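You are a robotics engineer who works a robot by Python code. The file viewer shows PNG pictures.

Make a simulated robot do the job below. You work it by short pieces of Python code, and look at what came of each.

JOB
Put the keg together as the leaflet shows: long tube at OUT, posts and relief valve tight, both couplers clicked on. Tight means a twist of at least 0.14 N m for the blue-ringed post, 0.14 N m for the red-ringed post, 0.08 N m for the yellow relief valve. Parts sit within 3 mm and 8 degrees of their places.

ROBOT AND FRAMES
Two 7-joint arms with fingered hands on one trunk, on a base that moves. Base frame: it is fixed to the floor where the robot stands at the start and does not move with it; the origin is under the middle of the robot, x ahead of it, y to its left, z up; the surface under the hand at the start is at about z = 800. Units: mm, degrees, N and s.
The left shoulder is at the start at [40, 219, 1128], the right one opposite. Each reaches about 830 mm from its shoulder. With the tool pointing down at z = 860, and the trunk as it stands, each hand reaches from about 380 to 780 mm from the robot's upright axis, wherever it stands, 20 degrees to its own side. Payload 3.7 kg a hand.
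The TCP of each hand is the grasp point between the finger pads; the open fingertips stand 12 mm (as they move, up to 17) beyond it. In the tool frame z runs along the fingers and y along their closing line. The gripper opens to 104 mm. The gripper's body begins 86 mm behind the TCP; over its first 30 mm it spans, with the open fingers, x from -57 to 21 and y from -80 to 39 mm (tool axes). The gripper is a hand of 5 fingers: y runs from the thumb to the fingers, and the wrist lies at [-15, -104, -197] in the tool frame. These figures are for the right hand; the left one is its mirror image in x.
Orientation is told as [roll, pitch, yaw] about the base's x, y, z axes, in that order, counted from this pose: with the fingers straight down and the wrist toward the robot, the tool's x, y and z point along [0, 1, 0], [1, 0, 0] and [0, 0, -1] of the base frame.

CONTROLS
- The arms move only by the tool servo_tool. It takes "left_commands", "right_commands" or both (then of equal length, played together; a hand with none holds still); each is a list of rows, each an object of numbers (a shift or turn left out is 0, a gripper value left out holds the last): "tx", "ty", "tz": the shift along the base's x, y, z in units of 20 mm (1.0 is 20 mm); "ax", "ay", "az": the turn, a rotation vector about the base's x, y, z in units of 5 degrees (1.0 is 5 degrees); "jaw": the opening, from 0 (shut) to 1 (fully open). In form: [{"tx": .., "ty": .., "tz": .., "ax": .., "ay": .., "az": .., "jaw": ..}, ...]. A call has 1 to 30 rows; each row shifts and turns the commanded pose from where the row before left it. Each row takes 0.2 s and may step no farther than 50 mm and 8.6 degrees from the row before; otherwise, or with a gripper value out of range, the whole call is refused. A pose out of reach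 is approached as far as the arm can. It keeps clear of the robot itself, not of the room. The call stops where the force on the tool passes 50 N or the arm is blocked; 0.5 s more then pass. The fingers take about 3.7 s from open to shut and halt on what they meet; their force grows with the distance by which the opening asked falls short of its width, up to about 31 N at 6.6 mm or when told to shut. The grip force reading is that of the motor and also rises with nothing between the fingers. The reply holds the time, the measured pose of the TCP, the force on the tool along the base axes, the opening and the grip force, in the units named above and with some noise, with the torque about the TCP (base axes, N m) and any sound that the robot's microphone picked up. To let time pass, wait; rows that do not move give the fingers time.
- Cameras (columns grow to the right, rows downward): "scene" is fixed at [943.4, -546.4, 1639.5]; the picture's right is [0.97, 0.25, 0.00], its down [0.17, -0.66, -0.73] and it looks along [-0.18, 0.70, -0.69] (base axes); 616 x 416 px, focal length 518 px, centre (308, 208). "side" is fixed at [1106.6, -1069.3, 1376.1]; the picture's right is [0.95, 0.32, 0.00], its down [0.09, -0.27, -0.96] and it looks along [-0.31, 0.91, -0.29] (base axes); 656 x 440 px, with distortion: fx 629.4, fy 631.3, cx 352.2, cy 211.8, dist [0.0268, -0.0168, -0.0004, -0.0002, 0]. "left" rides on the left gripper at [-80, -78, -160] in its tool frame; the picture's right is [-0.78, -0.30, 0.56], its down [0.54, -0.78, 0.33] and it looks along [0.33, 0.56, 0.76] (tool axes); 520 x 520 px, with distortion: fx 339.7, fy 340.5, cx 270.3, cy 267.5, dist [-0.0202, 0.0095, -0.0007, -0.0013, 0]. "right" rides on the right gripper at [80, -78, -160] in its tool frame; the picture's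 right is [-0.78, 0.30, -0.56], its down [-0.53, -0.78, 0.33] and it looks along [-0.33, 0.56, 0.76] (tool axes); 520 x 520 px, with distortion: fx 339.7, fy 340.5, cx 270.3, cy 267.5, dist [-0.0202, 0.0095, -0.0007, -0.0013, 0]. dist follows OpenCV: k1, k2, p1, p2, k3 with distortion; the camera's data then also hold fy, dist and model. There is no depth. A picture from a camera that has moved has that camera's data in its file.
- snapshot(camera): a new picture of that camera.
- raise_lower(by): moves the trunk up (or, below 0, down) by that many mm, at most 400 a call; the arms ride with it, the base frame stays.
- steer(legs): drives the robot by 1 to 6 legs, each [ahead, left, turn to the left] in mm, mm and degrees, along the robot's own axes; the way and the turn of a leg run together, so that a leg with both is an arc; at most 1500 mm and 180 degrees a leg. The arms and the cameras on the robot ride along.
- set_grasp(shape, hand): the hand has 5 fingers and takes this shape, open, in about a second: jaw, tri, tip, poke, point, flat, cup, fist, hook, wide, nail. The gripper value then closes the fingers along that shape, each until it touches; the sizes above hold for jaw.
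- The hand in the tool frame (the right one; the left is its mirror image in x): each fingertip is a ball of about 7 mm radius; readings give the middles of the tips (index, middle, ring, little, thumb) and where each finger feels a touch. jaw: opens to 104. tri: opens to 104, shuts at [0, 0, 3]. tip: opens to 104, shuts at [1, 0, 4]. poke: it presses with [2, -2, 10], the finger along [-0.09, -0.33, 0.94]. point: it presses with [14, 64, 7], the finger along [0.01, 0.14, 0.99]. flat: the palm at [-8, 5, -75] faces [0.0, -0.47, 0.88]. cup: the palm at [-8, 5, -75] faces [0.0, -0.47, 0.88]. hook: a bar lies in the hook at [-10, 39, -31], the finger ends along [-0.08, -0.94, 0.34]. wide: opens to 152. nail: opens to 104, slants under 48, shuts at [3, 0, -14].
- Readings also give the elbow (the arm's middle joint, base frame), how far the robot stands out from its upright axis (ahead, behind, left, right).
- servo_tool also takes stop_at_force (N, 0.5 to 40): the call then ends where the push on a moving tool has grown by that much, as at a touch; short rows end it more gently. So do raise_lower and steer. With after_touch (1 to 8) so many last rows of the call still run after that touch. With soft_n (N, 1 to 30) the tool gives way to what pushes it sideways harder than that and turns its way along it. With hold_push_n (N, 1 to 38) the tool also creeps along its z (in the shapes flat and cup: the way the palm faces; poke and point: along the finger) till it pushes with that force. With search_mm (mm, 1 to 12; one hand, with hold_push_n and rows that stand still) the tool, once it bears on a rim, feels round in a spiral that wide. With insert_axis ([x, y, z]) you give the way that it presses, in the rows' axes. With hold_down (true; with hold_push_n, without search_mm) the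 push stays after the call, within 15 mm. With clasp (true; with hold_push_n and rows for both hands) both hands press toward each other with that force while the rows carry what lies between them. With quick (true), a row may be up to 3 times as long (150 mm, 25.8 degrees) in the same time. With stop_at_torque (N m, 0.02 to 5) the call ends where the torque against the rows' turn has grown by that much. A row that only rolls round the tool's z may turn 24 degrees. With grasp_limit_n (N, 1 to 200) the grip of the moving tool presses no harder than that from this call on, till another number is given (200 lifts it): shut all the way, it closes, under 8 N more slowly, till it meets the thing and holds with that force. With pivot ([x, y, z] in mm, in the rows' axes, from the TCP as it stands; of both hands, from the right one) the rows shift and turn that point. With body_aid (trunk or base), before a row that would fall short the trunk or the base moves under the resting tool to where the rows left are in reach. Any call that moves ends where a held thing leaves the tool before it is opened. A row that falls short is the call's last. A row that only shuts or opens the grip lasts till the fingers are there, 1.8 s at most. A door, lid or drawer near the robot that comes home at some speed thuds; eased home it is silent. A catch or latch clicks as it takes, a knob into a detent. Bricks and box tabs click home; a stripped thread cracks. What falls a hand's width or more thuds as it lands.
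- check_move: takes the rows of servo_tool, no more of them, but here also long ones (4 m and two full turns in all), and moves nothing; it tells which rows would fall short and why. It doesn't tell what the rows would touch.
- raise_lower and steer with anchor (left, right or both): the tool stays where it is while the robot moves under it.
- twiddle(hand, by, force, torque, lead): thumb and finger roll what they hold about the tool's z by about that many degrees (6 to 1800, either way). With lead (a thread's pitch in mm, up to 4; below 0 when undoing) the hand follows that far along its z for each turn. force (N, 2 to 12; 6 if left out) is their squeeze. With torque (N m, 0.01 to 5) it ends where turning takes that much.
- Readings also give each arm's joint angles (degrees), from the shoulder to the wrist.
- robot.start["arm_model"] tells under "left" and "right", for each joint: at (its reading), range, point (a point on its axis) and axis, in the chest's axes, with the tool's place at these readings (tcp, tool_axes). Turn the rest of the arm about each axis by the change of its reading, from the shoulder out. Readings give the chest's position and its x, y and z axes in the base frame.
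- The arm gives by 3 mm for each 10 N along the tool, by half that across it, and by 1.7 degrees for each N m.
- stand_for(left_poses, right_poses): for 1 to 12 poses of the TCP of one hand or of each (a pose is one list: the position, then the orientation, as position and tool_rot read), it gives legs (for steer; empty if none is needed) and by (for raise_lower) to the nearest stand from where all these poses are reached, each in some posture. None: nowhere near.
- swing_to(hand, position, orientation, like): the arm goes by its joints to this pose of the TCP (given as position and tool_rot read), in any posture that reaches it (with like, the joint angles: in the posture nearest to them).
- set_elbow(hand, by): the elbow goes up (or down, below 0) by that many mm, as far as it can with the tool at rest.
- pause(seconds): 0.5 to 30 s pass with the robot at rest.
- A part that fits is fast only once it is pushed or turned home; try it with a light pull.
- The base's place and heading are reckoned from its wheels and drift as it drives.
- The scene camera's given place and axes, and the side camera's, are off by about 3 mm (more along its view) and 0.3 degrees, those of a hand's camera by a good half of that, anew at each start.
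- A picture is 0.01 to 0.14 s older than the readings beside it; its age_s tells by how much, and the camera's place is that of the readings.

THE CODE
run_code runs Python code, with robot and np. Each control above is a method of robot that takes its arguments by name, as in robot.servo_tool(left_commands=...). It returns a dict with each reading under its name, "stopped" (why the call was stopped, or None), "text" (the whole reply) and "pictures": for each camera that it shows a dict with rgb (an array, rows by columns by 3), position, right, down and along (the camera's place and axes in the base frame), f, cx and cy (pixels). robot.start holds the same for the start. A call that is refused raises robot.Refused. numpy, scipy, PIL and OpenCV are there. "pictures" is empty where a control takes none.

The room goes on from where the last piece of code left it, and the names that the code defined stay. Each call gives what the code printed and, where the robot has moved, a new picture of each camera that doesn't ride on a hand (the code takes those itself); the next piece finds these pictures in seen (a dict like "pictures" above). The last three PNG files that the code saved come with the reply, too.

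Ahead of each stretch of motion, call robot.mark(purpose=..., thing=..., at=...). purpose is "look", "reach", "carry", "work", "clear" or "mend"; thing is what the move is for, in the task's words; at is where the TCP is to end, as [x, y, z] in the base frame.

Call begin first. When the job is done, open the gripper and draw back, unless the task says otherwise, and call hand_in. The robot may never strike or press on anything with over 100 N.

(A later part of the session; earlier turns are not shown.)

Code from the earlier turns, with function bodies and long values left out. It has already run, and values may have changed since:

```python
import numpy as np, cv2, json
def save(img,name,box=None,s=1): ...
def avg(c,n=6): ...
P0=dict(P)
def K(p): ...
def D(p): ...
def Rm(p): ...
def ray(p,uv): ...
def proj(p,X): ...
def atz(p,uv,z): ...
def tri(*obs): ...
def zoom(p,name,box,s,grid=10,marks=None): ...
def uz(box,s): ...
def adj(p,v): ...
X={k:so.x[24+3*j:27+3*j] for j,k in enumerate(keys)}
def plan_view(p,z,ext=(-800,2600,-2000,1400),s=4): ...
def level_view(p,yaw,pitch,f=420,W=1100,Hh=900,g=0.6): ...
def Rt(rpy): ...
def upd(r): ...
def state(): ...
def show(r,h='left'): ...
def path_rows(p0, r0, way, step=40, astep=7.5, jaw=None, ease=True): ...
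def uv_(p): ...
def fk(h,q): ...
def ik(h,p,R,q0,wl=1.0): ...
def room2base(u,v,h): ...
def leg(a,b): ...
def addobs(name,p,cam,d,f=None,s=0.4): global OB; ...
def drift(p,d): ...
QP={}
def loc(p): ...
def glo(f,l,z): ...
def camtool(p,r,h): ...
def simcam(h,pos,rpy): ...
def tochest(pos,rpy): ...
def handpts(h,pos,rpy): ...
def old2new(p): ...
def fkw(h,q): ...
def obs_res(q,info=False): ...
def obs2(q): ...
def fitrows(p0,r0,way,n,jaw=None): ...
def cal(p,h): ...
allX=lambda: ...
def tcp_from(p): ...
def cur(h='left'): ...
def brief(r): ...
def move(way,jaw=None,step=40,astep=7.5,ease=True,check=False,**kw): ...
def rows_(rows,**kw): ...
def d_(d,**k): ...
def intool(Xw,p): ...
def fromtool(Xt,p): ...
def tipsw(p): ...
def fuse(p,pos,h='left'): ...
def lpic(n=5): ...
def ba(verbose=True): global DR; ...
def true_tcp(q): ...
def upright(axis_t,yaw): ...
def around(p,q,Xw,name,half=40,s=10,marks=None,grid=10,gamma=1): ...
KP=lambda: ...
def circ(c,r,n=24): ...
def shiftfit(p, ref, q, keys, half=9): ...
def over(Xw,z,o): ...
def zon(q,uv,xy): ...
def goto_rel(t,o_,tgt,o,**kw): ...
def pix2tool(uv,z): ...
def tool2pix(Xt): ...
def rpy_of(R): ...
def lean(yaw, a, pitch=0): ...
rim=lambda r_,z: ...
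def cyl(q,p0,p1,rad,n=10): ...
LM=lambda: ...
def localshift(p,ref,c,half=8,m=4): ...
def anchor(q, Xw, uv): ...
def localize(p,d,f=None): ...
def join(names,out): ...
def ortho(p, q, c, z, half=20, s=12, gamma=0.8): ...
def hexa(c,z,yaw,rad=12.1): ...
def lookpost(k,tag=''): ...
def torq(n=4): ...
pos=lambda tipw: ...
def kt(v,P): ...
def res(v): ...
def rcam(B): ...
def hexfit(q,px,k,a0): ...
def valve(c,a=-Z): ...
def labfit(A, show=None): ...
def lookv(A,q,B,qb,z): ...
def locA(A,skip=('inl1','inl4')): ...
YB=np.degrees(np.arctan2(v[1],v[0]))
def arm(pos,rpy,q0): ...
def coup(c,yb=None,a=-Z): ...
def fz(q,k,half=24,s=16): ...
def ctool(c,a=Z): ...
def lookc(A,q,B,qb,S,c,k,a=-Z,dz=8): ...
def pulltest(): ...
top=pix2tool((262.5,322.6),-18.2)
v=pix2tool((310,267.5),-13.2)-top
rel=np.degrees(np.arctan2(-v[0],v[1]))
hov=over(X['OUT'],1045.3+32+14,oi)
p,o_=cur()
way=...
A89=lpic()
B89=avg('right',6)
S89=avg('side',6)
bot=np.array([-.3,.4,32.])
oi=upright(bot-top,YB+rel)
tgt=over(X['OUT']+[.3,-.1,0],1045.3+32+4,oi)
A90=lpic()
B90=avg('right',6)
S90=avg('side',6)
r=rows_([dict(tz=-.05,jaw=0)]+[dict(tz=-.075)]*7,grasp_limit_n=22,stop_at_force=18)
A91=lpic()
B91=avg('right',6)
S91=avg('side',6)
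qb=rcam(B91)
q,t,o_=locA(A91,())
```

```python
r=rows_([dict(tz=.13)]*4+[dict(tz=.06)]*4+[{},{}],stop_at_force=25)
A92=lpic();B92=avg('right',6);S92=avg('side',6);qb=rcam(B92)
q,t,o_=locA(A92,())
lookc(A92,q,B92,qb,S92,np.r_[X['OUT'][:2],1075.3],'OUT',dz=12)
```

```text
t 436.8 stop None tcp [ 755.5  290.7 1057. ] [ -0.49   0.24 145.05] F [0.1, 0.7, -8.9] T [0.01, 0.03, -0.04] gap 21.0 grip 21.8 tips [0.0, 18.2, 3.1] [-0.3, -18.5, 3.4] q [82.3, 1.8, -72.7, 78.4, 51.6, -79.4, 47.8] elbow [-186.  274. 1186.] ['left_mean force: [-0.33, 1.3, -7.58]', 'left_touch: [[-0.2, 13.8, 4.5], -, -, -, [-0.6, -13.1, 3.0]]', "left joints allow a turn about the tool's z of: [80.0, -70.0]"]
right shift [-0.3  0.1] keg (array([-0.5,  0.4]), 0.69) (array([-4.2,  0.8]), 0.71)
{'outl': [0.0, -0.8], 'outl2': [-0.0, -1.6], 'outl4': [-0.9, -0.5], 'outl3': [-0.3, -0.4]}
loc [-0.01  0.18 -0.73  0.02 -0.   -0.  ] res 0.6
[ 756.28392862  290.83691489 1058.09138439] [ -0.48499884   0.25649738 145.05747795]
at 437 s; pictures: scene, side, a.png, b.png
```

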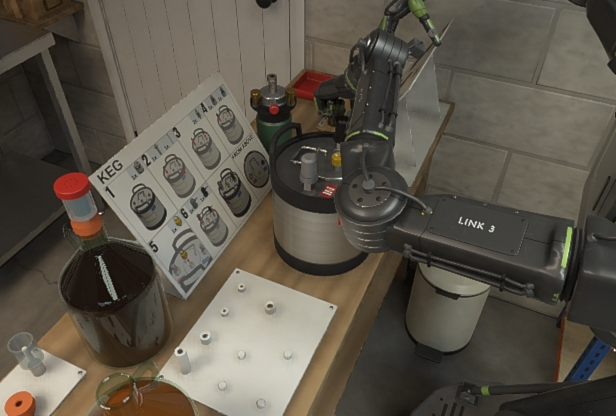

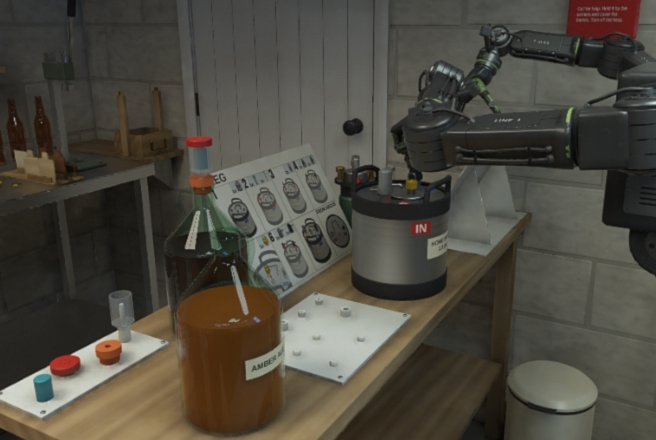

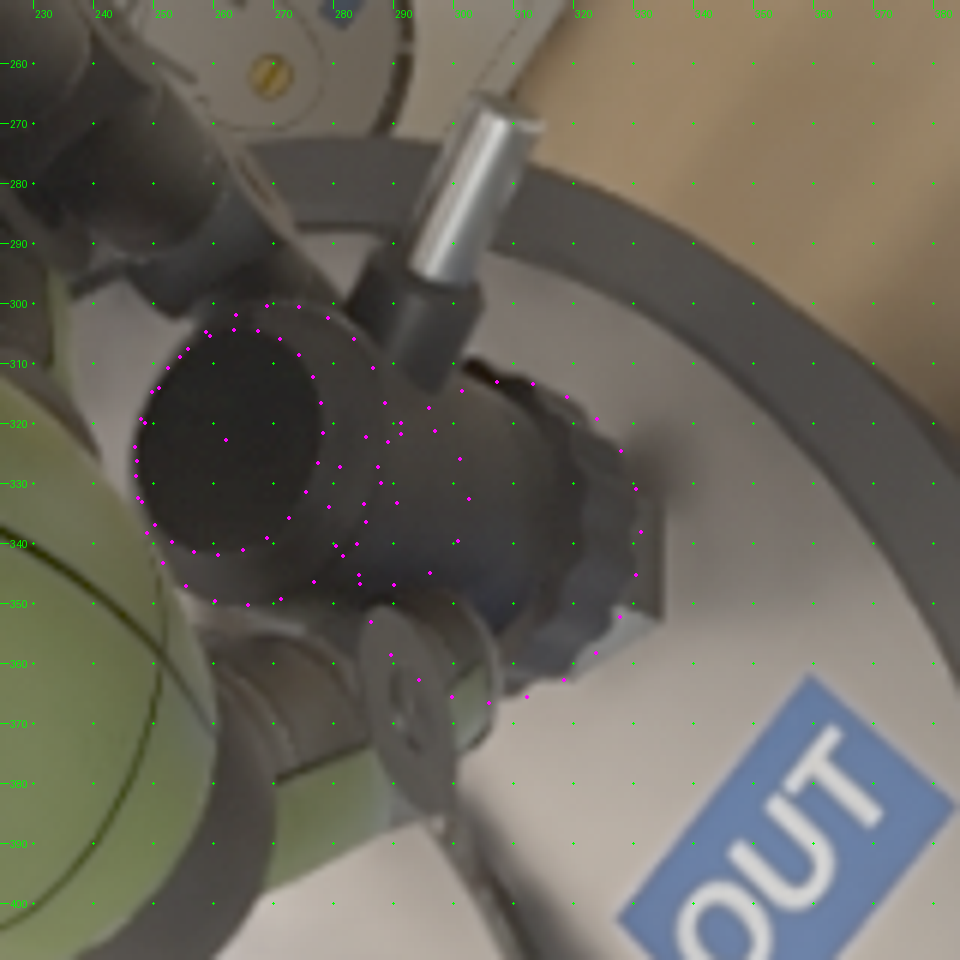

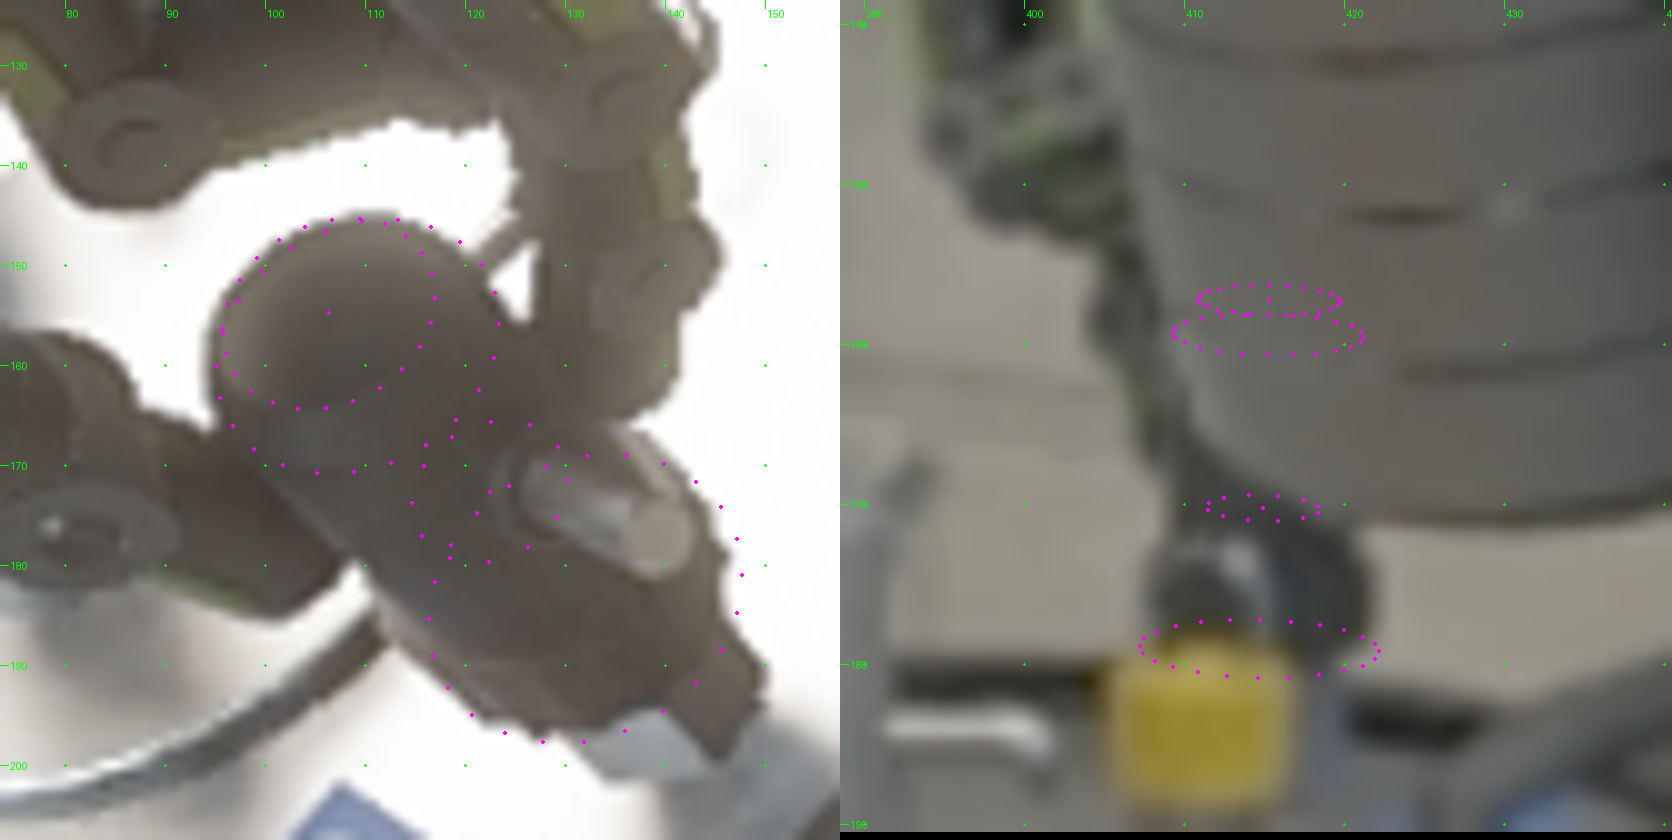

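```python
end=glo(-70,170,1170)
robot.mark(purpose='clear',thing='black coupler',at=end.round(1).tolist())
r=rows_([d_([0,0,-3],jaw=.40)])
p,o_=cur()
r=move([(np.r_[p[:2],1112],[0,0,145]),(glo(-25,10,1155),[0,0,146]),(end,[0,0,147])],jaw=.75,check=True)
A93=lpic();B93=avg('right',8);S93=avg('side',8);C93=avg('scene',8);qb=rcam(B93)
mk=coup(np.r_[X['IN'][:2],1075.5])+coup(np.r_[X['OUT'][:2],1075.3])+valve(np.r_[X['PRV'][:2],1039.3])
zoom((255*(B93['rgb']/255.)**.6).astype(np.uint8),'t1.png',(0,60,310,260),4,grid=0);save(A93,'t2.png',s=1.5);join(['t1.png','t2.png'],'a.png')
around(S93,QP['side0'],X['PRV'],'t1.png',55,7,grid=0,gamma=.6);around(C93,QP['scene0'],X['PRV']+[-20,0,0],'t2.png',55,7,grid=0,gamma=.6);join(['t1.png','t2.png'],'b.png')
save(P0['scene'],'t1.png',s=1.4);save(C93,'t2.png',s=1.4);join(['t1.png','t2.png'],'c.png')
```

```text
t 437.5 stop None tcp [ 755.7  290.6 1057.4] [ -0.54   0.1  145.09] F [0.8, -0.5, -0.4] T [0.01, 0.01, 0.01] gap 28.0 grip 0.0 tips [-0.4, 22.9, 3.7] [0.4, -22.1, 2.8] q [82.2, 1.8, -72.7, 78.3, 51.5, -79.2, 47.8] elbow [-182.  270. 1184.] ["left joints allow a turn about the tool's z of: [80.0, -70.0]"]
aim [ 787.6   51.  1170. ] 9 t 440.0 stop None tcp [ 786.6   48.5 1170.6] [ -0.02  -0.13 146.9 ] F [0.7, -0.9, -0.3] T [-0.03, 0.02, -0.04] gap 78.1 grip 0.1 tips [0.4, 46.0, 4.4] [0.7, -46.9, 3.0] q [85.0, 39.1, -55.3, 113.0, 71.0, -94.6, 43.0] elbow [-237.  472. 1216.] ["left joints allow a turn about the tool's z of: [160.0, -160.0]"]
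right shift [0.15 0.2 ] keg (array([0.3, 0.4]), 0.7) (array([-0.8,  4.5]), 0.77)
at 440 s; pictures: scene, side, b.png, c.png
```

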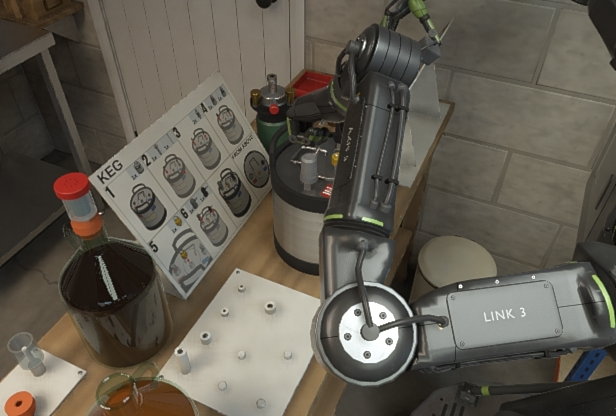

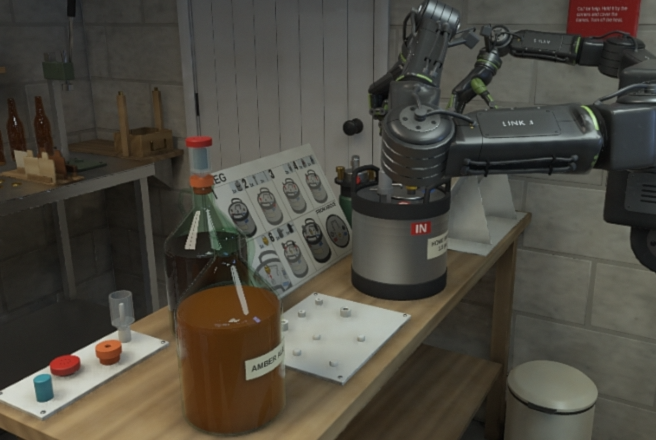

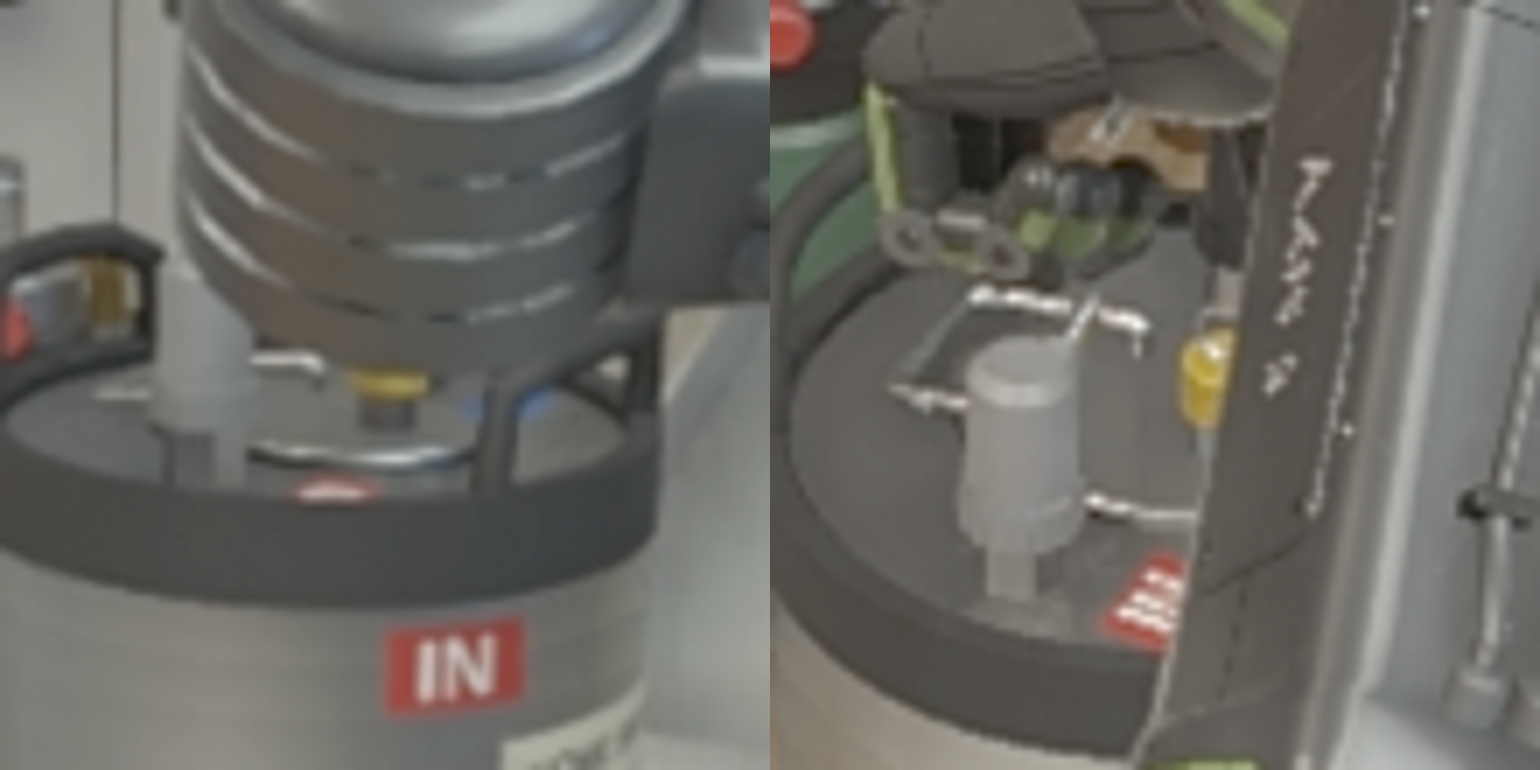

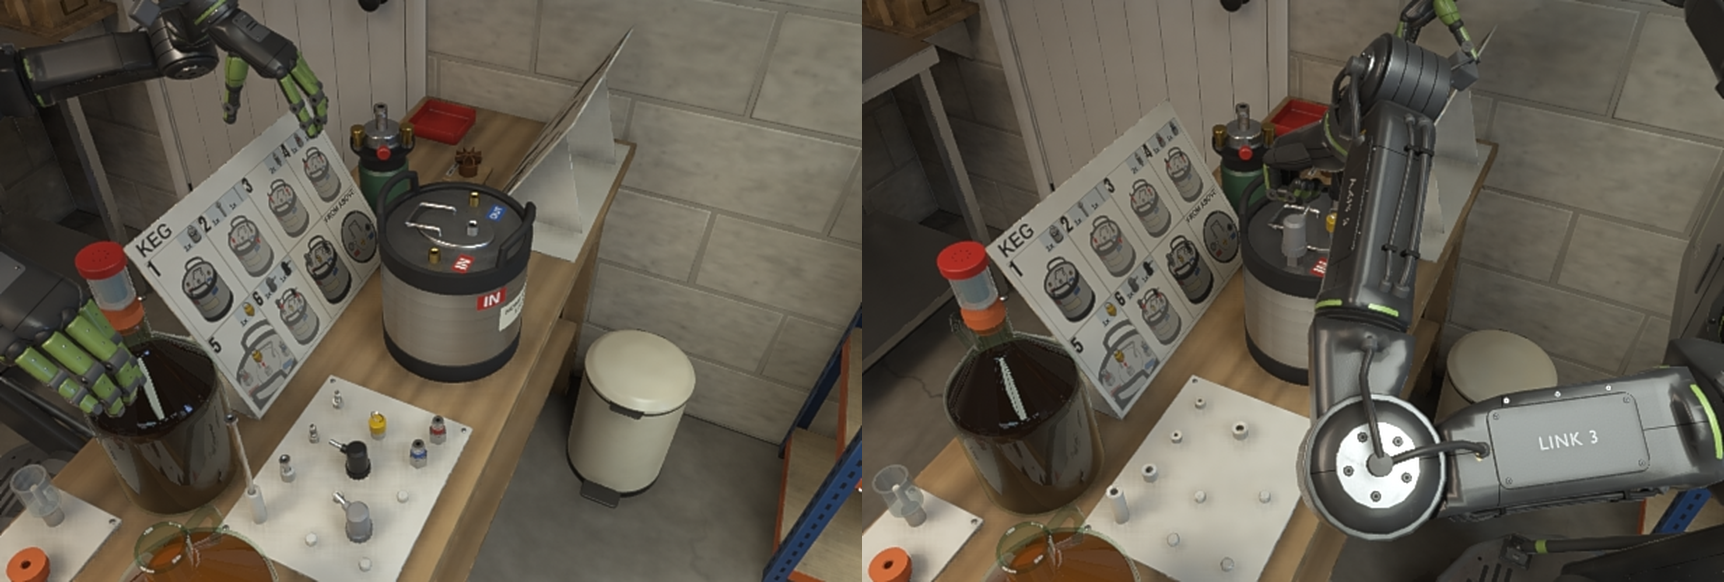

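```python
bt2=[np.r_[X[k][:2],1070.3]+37.5*np.array([np.cos(np.radians(YB)),np.sin(np.radians(YB)),0]) for k in('IN','OUT')]
zoom((255*(B93['rgb']/255.)**.6).astype(np.uint8),'a.png',(0,60,310,260),5,grid=0,marks=proj(qb,mk+bt2))
zoom((255*(A93['rgb']/255.)**.7).astype(np.uint8),'b.png',(200,0,520,320),4,grid=0,marks=proj(cal(A93,'left'),mk+bt2))
```

```text
at 440 s; pictures: a.png, b.png
```

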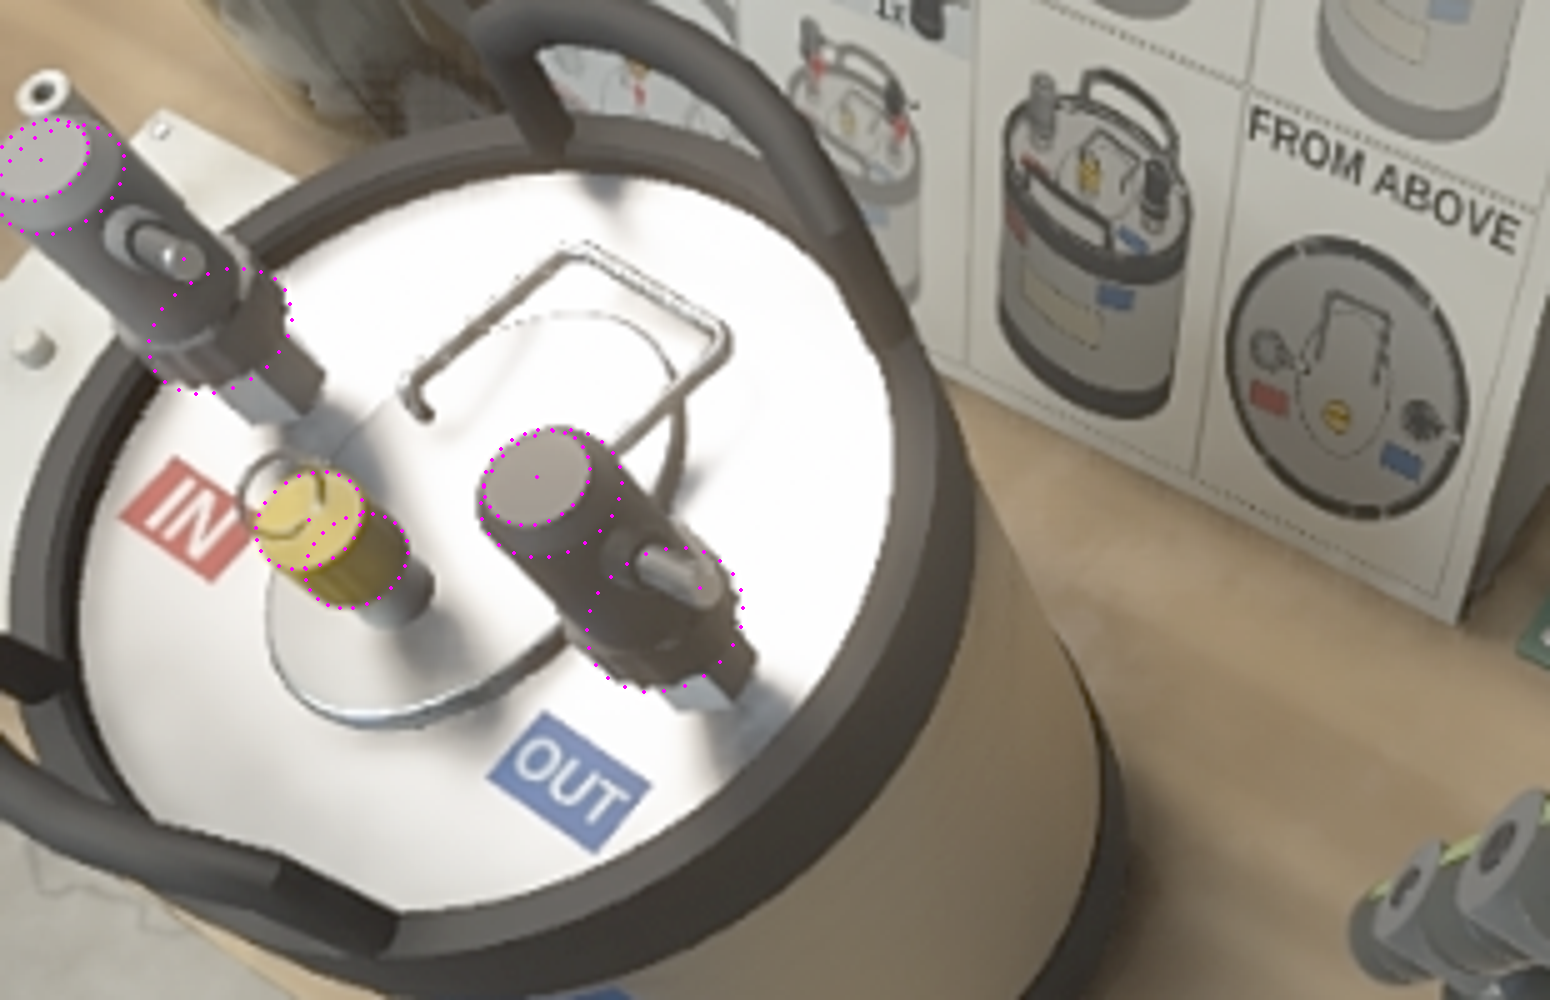

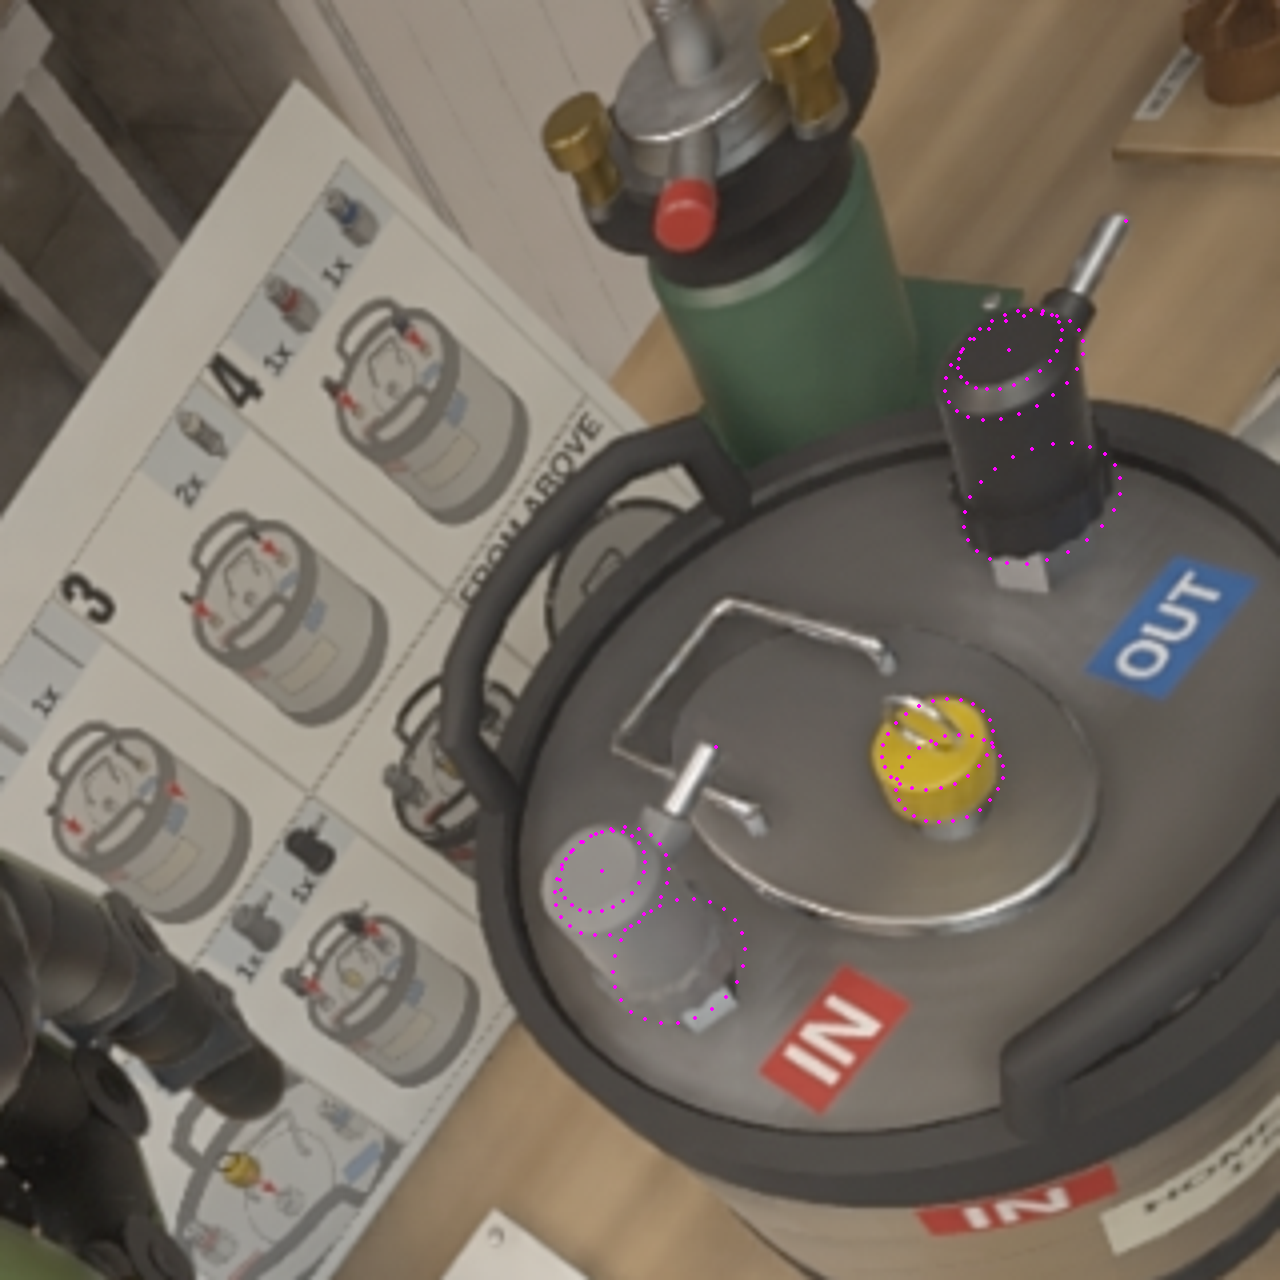

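Request:
hand_in()

```text
Handed in.
```

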